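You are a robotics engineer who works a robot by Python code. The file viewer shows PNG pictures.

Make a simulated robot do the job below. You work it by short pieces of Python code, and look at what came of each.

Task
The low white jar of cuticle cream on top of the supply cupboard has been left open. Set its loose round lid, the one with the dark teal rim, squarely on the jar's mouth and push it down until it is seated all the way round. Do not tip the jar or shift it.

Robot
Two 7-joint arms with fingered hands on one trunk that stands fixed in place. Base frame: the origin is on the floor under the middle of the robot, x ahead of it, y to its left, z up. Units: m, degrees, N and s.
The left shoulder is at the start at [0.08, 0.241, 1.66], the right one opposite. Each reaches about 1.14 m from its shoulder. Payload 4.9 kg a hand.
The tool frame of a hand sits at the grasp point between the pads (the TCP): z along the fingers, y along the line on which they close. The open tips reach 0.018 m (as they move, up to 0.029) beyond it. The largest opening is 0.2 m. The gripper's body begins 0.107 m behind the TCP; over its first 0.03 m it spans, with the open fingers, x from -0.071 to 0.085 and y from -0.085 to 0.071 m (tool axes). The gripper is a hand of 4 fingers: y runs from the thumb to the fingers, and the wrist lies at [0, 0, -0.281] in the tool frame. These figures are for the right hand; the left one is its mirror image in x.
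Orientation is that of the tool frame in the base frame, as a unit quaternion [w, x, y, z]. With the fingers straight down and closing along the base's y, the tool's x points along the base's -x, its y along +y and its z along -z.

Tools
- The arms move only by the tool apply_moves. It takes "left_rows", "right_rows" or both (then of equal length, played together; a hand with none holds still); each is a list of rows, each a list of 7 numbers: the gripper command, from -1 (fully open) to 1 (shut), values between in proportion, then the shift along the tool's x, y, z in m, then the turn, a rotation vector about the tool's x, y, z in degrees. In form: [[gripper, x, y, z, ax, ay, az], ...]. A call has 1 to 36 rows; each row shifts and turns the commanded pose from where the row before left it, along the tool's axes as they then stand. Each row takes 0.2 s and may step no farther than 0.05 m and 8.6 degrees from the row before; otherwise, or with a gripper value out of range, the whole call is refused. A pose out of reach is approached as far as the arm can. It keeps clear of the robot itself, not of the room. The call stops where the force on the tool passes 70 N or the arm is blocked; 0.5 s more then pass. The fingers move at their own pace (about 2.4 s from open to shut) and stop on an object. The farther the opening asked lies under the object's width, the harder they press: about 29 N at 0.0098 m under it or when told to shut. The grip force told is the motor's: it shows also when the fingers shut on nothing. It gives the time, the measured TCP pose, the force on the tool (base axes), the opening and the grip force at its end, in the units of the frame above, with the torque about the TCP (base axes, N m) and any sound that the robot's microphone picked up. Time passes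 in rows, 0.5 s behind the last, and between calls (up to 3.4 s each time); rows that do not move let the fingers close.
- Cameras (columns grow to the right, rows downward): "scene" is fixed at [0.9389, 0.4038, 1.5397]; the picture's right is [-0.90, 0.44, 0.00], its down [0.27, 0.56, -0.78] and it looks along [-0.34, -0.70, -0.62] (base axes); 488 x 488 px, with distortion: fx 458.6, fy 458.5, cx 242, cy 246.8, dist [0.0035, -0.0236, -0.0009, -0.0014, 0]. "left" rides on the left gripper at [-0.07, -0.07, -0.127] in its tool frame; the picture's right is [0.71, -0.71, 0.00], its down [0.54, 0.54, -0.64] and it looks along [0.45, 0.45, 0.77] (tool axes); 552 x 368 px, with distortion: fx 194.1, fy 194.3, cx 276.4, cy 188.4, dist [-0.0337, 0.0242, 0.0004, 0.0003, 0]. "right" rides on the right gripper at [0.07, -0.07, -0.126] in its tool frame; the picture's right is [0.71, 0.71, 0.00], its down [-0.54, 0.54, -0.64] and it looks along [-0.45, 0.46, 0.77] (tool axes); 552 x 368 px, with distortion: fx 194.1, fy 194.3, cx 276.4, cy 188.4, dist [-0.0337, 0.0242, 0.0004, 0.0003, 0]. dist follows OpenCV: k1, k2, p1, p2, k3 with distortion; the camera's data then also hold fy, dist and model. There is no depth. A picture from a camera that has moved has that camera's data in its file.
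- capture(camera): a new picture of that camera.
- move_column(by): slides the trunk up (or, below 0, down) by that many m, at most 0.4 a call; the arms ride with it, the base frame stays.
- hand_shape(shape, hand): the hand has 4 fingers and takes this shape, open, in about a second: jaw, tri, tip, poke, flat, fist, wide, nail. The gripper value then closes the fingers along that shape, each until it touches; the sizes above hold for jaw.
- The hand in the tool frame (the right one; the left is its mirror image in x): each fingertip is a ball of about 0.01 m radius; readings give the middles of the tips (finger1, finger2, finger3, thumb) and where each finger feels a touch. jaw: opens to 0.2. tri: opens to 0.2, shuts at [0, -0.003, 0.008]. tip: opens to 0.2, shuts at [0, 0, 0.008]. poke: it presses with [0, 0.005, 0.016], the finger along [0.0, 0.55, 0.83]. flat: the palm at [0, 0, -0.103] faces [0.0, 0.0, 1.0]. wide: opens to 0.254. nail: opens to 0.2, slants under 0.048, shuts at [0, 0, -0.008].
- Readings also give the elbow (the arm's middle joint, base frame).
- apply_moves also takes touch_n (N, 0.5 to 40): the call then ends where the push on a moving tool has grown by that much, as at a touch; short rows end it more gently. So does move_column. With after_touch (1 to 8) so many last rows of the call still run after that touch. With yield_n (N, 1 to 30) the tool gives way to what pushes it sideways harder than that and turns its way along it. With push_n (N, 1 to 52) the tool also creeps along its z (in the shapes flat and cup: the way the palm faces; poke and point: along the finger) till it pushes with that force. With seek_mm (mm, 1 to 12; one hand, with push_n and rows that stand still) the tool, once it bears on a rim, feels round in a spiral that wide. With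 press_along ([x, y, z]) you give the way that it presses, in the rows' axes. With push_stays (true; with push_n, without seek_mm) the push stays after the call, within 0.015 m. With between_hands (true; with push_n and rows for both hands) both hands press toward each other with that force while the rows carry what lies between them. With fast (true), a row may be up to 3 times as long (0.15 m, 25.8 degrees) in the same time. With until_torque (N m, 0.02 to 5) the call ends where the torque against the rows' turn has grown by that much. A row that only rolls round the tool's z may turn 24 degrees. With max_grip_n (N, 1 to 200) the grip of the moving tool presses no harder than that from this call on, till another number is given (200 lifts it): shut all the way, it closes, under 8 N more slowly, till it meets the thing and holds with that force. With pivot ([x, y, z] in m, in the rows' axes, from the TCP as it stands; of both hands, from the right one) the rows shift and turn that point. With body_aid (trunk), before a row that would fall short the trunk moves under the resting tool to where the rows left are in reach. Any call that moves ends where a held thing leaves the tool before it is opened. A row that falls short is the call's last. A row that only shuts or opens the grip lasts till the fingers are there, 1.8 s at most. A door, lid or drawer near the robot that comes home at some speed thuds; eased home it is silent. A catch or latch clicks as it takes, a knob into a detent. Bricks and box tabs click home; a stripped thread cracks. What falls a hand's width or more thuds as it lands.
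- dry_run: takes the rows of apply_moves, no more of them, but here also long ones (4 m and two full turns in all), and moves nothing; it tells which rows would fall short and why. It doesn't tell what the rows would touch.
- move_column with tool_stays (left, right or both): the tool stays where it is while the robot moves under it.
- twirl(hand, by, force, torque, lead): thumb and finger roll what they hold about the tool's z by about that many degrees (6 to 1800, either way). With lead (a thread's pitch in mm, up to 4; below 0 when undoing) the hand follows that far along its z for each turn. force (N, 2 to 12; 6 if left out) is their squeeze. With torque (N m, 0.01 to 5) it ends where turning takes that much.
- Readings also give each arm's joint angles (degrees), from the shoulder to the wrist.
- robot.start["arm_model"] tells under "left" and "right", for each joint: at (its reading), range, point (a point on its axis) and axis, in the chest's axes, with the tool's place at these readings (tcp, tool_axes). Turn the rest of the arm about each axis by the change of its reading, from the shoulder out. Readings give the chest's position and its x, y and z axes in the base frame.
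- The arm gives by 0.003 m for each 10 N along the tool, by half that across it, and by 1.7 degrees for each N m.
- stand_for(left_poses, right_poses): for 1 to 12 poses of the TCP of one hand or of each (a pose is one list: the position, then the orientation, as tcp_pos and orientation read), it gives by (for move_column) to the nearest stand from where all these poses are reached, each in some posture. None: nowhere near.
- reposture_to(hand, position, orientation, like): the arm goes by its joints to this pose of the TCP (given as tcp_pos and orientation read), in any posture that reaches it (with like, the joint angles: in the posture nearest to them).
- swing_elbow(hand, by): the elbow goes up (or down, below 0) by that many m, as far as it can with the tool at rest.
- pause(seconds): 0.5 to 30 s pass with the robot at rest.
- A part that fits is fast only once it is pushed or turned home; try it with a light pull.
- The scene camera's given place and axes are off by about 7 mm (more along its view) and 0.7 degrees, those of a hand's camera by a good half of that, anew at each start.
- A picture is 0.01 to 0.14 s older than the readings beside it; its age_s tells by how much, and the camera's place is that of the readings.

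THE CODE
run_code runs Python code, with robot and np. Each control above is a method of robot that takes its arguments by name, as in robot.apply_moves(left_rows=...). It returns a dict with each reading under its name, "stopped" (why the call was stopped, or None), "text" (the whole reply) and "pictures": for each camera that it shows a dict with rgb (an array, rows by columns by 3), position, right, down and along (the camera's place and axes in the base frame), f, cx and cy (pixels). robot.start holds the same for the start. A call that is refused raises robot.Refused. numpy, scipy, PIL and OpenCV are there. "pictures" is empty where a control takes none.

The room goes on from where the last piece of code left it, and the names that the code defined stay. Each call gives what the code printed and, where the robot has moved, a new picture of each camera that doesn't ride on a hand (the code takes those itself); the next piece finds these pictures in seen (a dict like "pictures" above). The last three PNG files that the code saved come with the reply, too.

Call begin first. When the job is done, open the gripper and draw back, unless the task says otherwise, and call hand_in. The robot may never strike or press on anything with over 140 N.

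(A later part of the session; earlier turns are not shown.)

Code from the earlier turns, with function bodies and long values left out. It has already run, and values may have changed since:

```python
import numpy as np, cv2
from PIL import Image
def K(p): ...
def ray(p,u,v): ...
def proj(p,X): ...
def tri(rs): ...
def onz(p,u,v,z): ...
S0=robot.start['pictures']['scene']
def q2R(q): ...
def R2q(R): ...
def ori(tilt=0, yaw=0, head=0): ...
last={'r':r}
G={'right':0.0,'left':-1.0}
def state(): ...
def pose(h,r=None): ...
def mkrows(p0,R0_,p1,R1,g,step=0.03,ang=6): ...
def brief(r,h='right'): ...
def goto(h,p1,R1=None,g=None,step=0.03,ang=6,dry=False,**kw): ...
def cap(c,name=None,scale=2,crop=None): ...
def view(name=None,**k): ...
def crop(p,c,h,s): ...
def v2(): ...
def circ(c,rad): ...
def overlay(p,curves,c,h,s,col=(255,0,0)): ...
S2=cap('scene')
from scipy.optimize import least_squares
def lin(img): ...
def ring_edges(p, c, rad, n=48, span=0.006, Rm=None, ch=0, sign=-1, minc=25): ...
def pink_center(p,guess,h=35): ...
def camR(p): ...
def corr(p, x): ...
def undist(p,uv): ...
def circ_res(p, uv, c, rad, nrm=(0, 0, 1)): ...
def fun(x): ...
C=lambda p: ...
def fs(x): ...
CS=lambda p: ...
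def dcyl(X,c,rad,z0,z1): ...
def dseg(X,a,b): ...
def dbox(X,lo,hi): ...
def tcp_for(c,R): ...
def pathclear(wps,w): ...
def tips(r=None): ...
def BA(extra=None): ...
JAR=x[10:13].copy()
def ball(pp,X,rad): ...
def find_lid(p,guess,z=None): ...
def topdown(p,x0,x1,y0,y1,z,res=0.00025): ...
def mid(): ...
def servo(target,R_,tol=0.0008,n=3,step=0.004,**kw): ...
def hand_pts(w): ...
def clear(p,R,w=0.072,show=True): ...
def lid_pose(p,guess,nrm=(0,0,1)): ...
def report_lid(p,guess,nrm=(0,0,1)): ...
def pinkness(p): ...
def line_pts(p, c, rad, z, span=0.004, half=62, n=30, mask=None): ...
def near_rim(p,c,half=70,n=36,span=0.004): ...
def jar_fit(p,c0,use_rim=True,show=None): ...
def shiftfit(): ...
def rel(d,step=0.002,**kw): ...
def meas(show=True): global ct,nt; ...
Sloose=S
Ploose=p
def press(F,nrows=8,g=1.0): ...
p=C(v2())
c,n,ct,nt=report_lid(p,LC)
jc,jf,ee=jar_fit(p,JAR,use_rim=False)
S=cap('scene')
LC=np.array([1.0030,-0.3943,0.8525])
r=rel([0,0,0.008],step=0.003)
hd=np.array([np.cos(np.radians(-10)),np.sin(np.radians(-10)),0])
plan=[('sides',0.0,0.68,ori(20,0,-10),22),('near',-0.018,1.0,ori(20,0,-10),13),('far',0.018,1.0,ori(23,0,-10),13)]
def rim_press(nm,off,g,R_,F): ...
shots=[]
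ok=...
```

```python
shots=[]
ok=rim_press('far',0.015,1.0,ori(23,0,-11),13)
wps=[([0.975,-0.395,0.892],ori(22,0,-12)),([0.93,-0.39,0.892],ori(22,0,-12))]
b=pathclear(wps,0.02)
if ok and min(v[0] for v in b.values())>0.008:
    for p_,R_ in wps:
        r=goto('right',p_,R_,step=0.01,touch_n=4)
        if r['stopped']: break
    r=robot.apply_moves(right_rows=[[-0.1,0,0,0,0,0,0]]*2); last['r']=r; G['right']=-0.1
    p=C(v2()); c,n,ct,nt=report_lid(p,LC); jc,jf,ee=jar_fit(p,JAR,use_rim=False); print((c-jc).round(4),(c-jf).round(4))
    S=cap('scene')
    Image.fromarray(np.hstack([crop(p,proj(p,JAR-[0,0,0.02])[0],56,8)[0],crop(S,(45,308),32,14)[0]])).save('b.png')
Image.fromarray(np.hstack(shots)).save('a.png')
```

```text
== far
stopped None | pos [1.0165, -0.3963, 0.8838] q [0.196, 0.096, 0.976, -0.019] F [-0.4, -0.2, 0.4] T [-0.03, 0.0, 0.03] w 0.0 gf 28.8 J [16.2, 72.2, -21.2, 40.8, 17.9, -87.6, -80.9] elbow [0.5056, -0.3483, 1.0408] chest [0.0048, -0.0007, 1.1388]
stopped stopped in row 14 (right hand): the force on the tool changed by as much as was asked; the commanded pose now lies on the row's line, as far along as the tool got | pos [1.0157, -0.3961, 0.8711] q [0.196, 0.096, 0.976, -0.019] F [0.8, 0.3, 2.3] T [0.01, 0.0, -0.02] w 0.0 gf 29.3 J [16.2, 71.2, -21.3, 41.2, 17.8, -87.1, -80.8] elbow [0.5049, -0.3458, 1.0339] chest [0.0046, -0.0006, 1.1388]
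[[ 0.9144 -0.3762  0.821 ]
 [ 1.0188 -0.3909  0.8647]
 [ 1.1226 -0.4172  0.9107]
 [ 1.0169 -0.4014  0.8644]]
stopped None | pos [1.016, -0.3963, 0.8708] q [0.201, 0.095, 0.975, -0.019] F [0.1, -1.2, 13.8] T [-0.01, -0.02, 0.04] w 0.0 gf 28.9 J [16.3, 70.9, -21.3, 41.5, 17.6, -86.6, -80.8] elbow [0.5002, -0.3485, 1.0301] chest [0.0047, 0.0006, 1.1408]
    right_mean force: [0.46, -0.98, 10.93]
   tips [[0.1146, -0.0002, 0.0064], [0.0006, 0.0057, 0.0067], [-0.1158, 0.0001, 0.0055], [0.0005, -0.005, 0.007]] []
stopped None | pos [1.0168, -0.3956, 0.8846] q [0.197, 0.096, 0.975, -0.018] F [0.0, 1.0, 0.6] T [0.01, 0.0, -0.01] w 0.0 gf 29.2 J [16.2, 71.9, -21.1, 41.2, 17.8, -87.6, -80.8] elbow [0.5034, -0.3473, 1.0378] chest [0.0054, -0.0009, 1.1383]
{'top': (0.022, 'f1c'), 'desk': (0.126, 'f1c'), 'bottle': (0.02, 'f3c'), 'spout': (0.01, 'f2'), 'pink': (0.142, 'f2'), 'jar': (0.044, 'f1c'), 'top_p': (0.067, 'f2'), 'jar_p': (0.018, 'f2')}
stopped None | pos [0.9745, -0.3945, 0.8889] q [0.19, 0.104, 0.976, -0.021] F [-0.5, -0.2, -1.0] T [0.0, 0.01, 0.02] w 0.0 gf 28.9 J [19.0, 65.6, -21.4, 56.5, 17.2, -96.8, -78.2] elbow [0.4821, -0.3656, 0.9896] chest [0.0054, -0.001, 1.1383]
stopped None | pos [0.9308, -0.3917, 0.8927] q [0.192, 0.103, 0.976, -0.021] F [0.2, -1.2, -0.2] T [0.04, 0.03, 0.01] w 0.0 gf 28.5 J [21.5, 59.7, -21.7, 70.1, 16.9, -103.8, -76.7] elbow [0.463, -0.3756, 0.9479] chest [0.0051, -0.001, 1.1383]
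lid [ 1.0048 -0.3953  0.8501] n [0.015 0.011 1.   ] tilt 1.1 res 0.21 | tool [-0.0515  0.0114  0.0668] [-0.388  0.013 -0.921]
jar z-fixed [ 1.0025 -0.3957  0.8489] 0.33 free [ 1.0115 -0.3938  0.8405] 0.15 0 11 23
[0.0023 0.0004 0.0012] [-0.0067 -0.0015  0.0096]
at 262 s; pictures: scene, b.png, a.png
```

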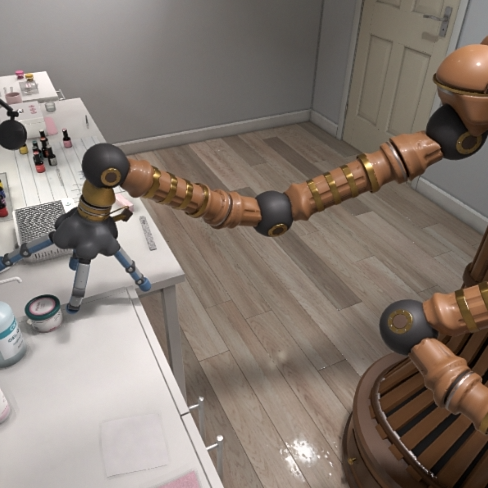

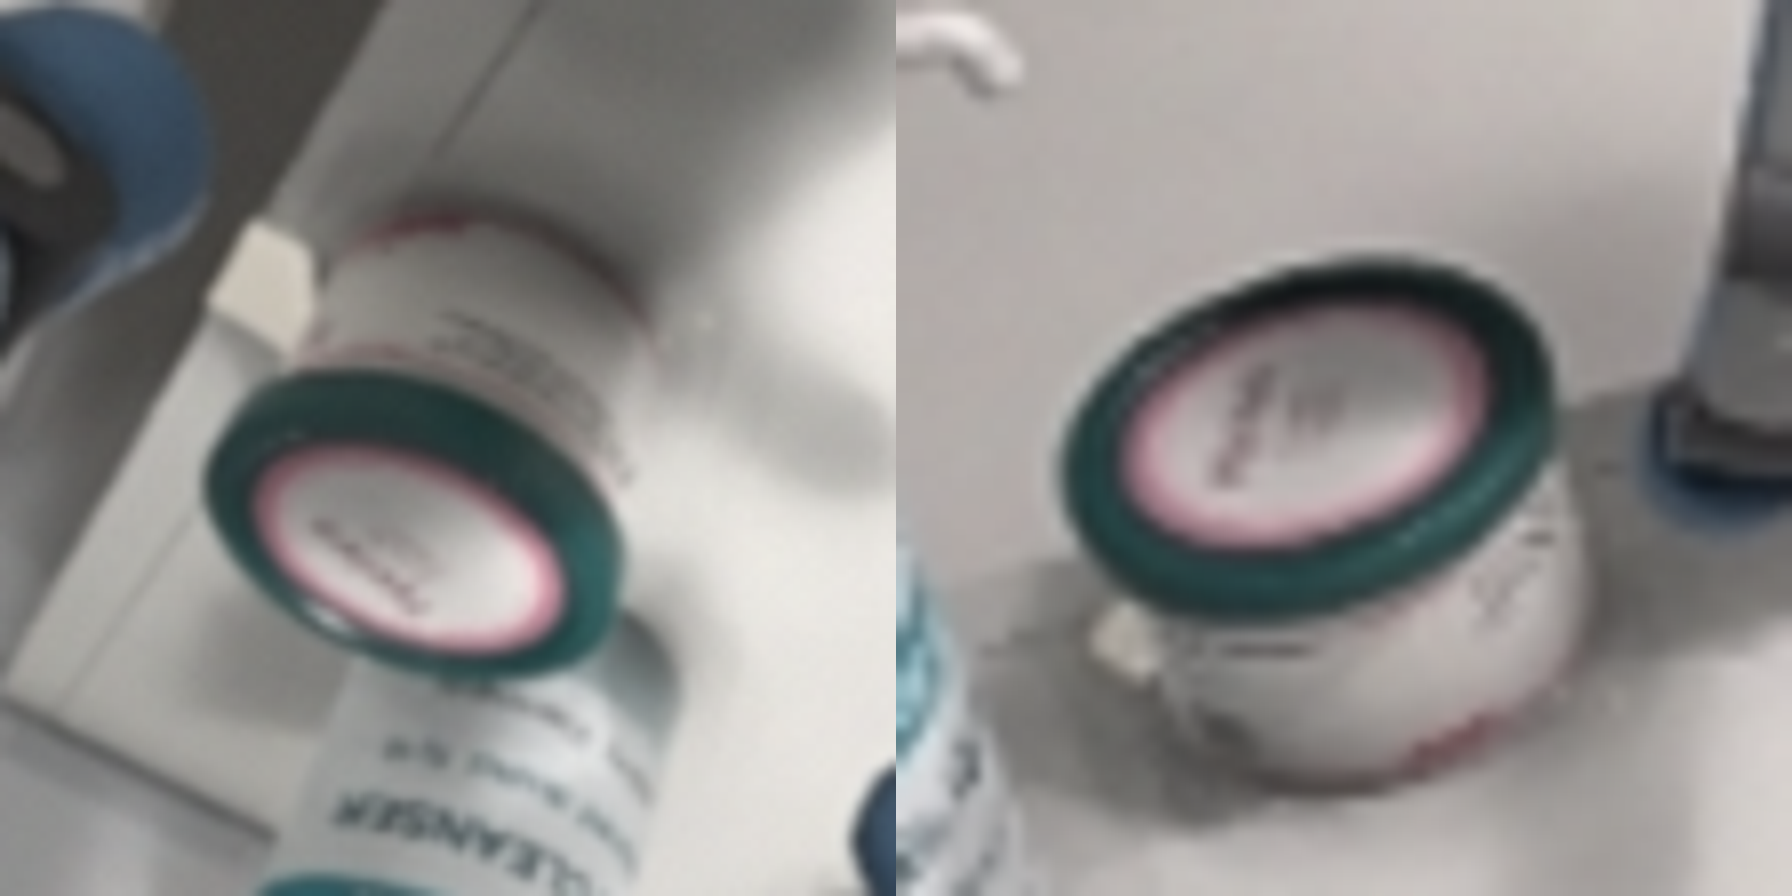

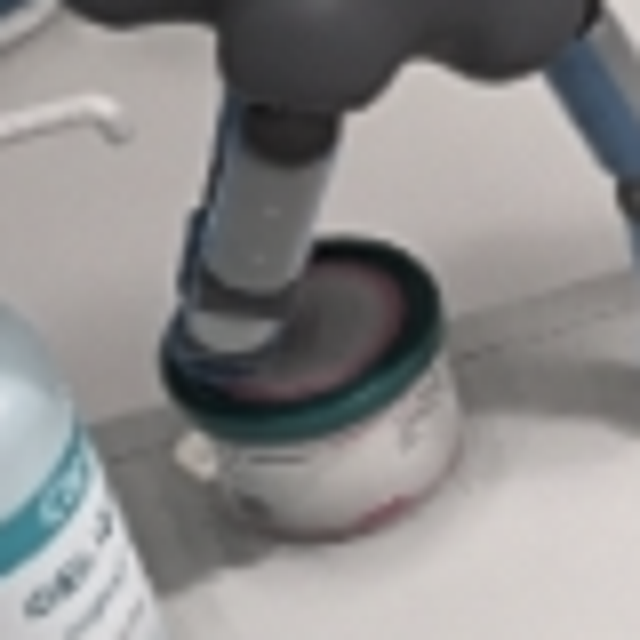

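```python
r=goto('right',[0.87,-0.38,0.892],ori(25,0,-12),step=0.015)
p=C(v2()); c,n,ct,nt=report_lid(p,LC)
r=robot.move_column(by=0.18); last['r']=r; brief(r)
r=goto('right',[0.78,-0.37,1.05],ori(34,0,-12),g=-1.0,step=0.02)
r=robot.pause(seconds=3); last['r']=r; brief(r); print(r['text'].split('\n')[-1])
S=cap('scene')
f=least_squares
c,n,s,e=lid_pose(CS(S),LC); print('scene lid',c.round(4),n.round(3),s)
# jar body shift against the picture taken before the lid went on
a=cv2.cvtColor(S2['rgb'],cv2.COLOR_RGB2GRAY).astype(np.float32); b=cv2.cvtColor(S['rgb'],cv2.COLOR_RGB2GRAY).astype(np.float32)
hp=lambda x:cv2.resize(x-cv2.GaussianBlur(x,(0,0),2),None,fx=8,fy=8,interpolation=cv2.INTER_CUBIC)
A,B=hp(a),hp(b); T=A[322*8:334*8,34*8:60*8]; m=cv2.matchTemplate(B[318*8:338*8,28*8:66*8],T,cv2.TM_CCOEFF_NORMED); _,mx,_,loc=cv2.minMaxLoc(m)
print('jar shift px',loc[0]/8-6,loc[1]/8-4,mx)
Image.fromarray(np.hstack([cv2.resize(x['rgb'][40:488,0:260],None,fx=2.5,fy=2.5,interpolation=cv2.INTER_CUBIC) for x in (S0,S)])).save('a.png')
Image.fromarray(np.hstack([crop(p,proj(p,JAR-[0,0,0.02])[0],56,8)[0],crop(S,(45,308),32,14)[0]])).save('b.png')
cap('right','c.png');
```

```text
stopped None | pos [0.8686, -0.379, 0.893] q [0.215, 0.103, 0.971, -0.021] F [-1.0, -0.2, -1.0] T [-0.02, -0.02, -0.04] w 0.1095 gf 0.0 J [24.4, 51.3, -22.4, 87.9, 15.8, -110.1, -74.8] elbow [0.4267, -0.3778, 0.8907] chest [0.0047, -0.0031, 1.1401]
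lid [ 1.0053 -0.3951  0.8502] n [0.012 0.002 1.   ] tilt 0.7 res 0.18 | tool [-0.1059  0.0128  0.0965] [-0.43   0.008 -0.903]
stopped None | pos [0.8691, -0.3799, 1.0721] q [0.214, 0.103, 0.971, -0.021] F [-0.2, 0.2, 0.4] T [0.03, -0.01, -0.01] w 0.1095 gf 0.2 J [24.7, 51.4, -22.8, 87.8, 16.1, -110.1, -74.6] elbow [0.4252, -0.3831, 1.0708] chest [0.0076, -0.0015, 1.3196]
stopped None | pos [0.7801, -0.3701, 1.0509] q [0.293, 0.099, 0.951, -0.032] F [-1.1, 0.6, 0.0] T [0.0, 0.04, -0.02] w 0.1985 gf 0.0 J [30.3, 36.1, -25.7, 112.0, 11.2, -110.0, -75.4] elbow [0.3417, -0.3757, 0.979] chest [0.005, -0.0013, 1.3204]
stopped None | pos [0.7799, -0.3698, 1.0511] q [0.291, 0.099, 0.951, -0.032] F [0.0, 0.1, -0.5] T [-0.02, 0.02, 0.0] w 0.1993 gf 0.0 J [30.3, 36.2, -25.7, 112.0, 11.3, -110.2, -75.3] elbow [0.3441, -0.3743, 0.9825] chest [0.0053, -0.0013, 1.3204]
    right_mean force: [0.08, -0.04, -0.03]
chest axes: [[1.0, 0.0, -0.0041], [0.0, 1.0, 0.0009], [0.0041, -0.0009, 1.0]]
scene lid [ 1.0044 -0.3987  0.8501] [-0.001 -0.023  1.   ] 0.1390268207517926
jar shift px -1.0 0.125 0.8885971903800964
at 272 s; pictures: scene, a.png, b.png, c.png
```

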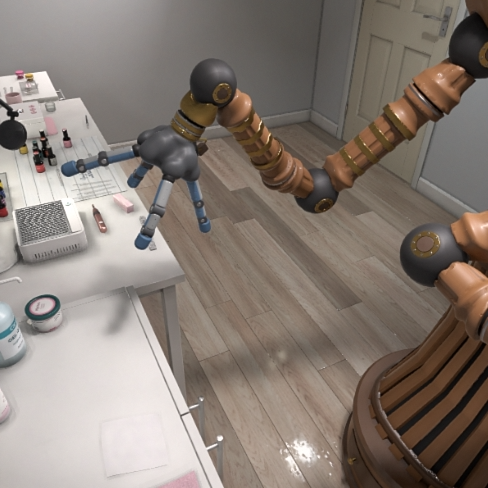

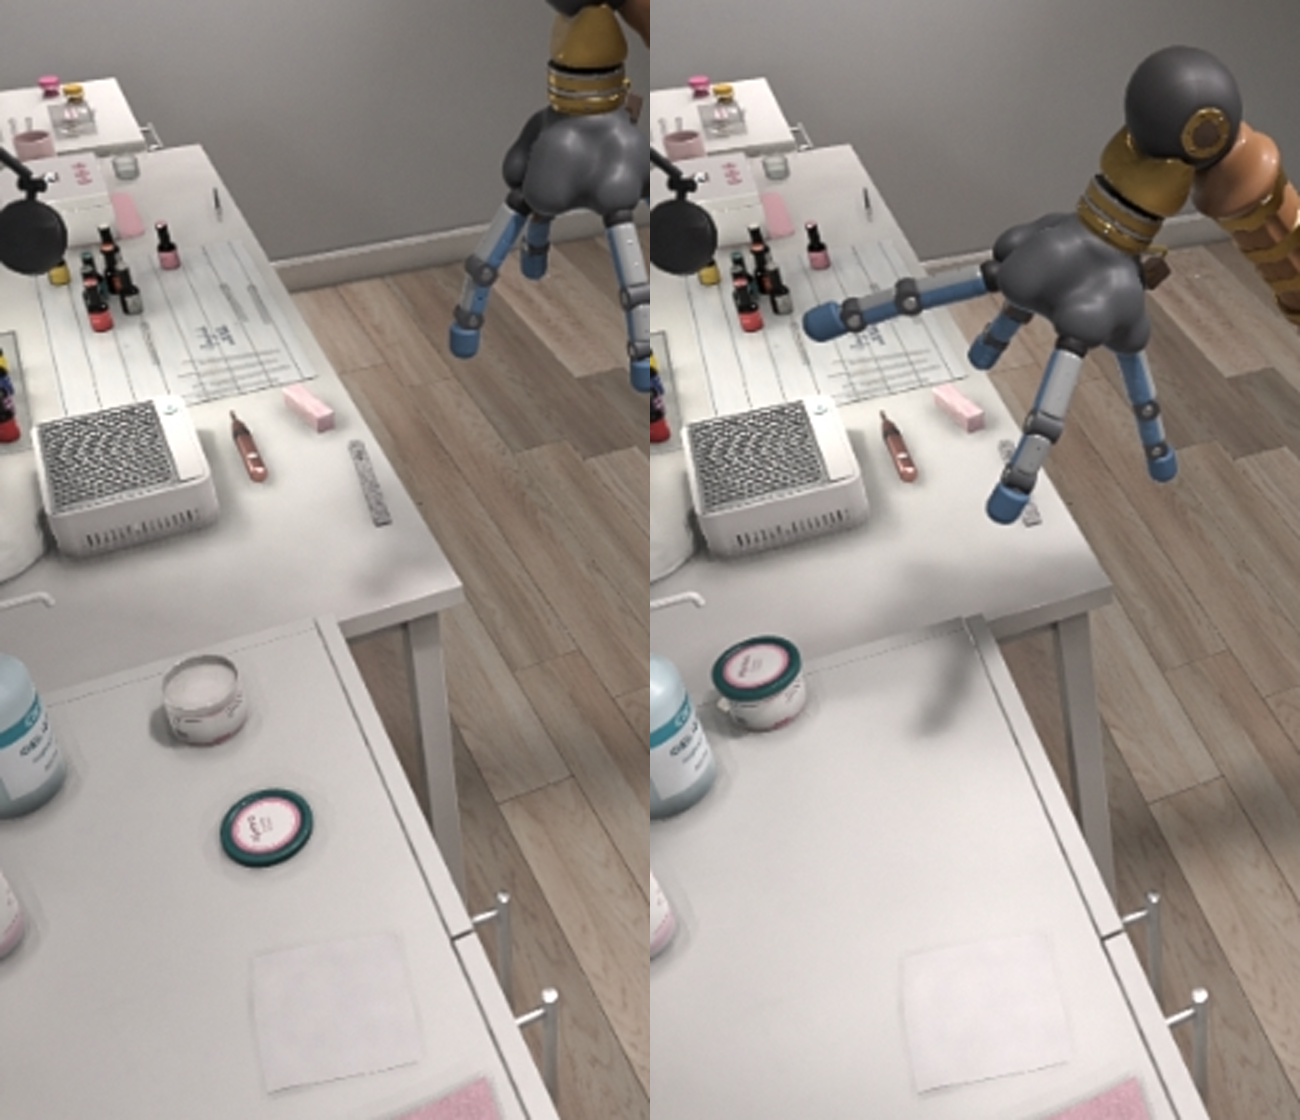

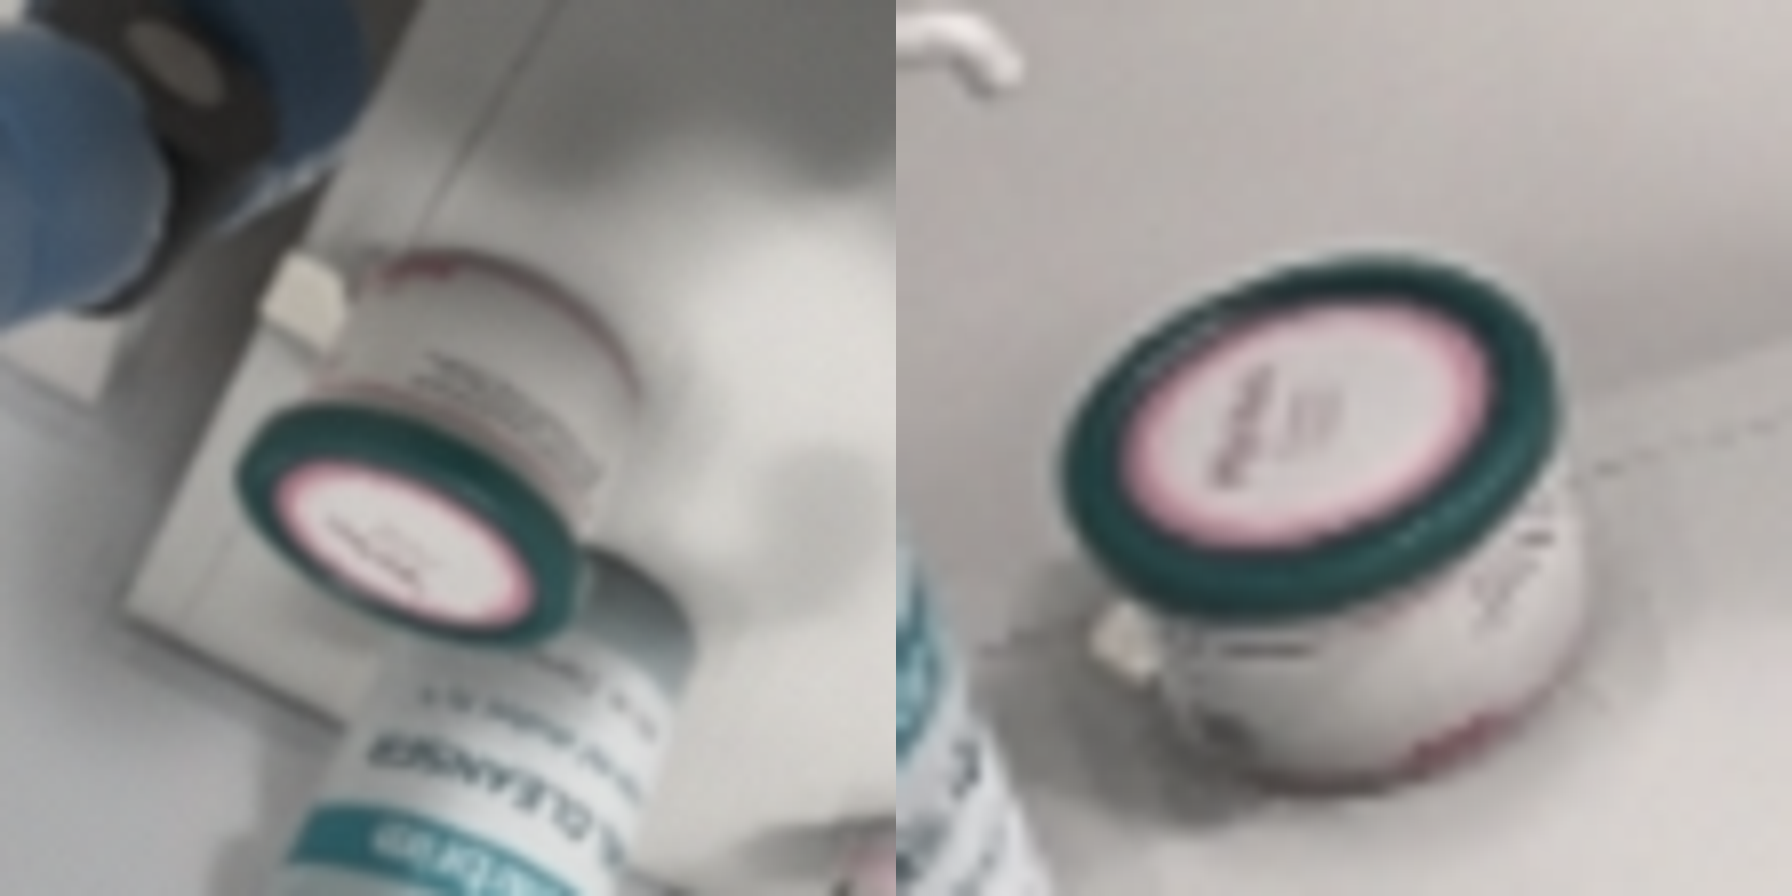

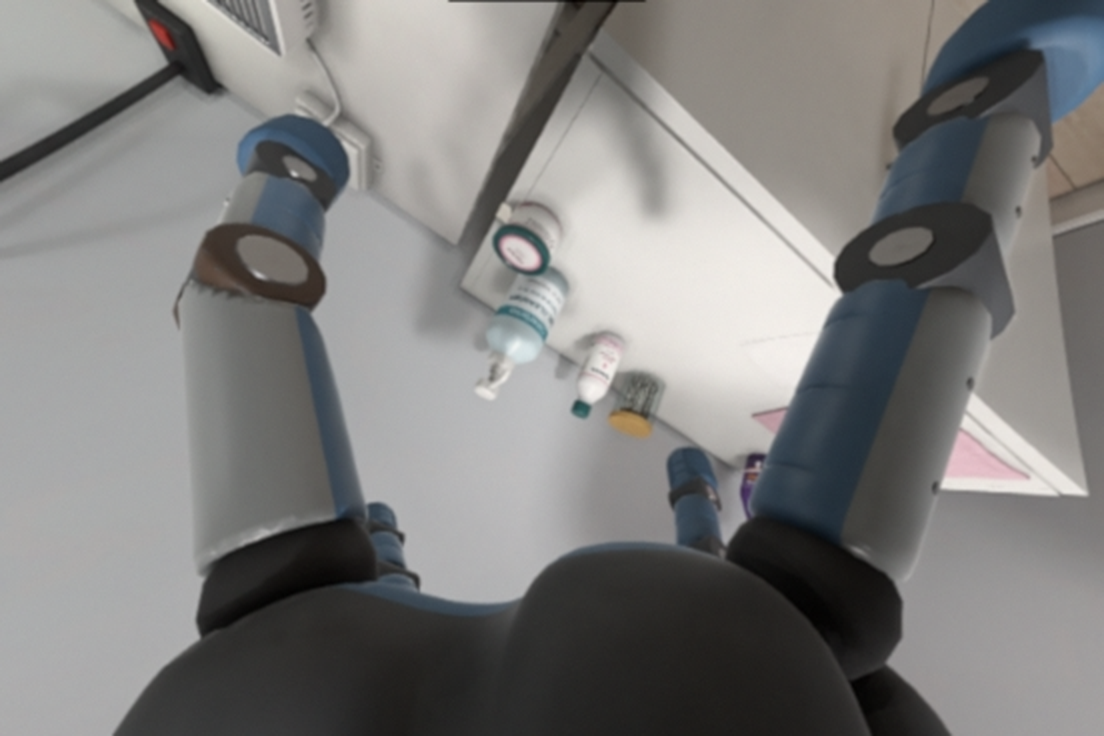

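Request:
hand_in()

```text
Handed in.
```

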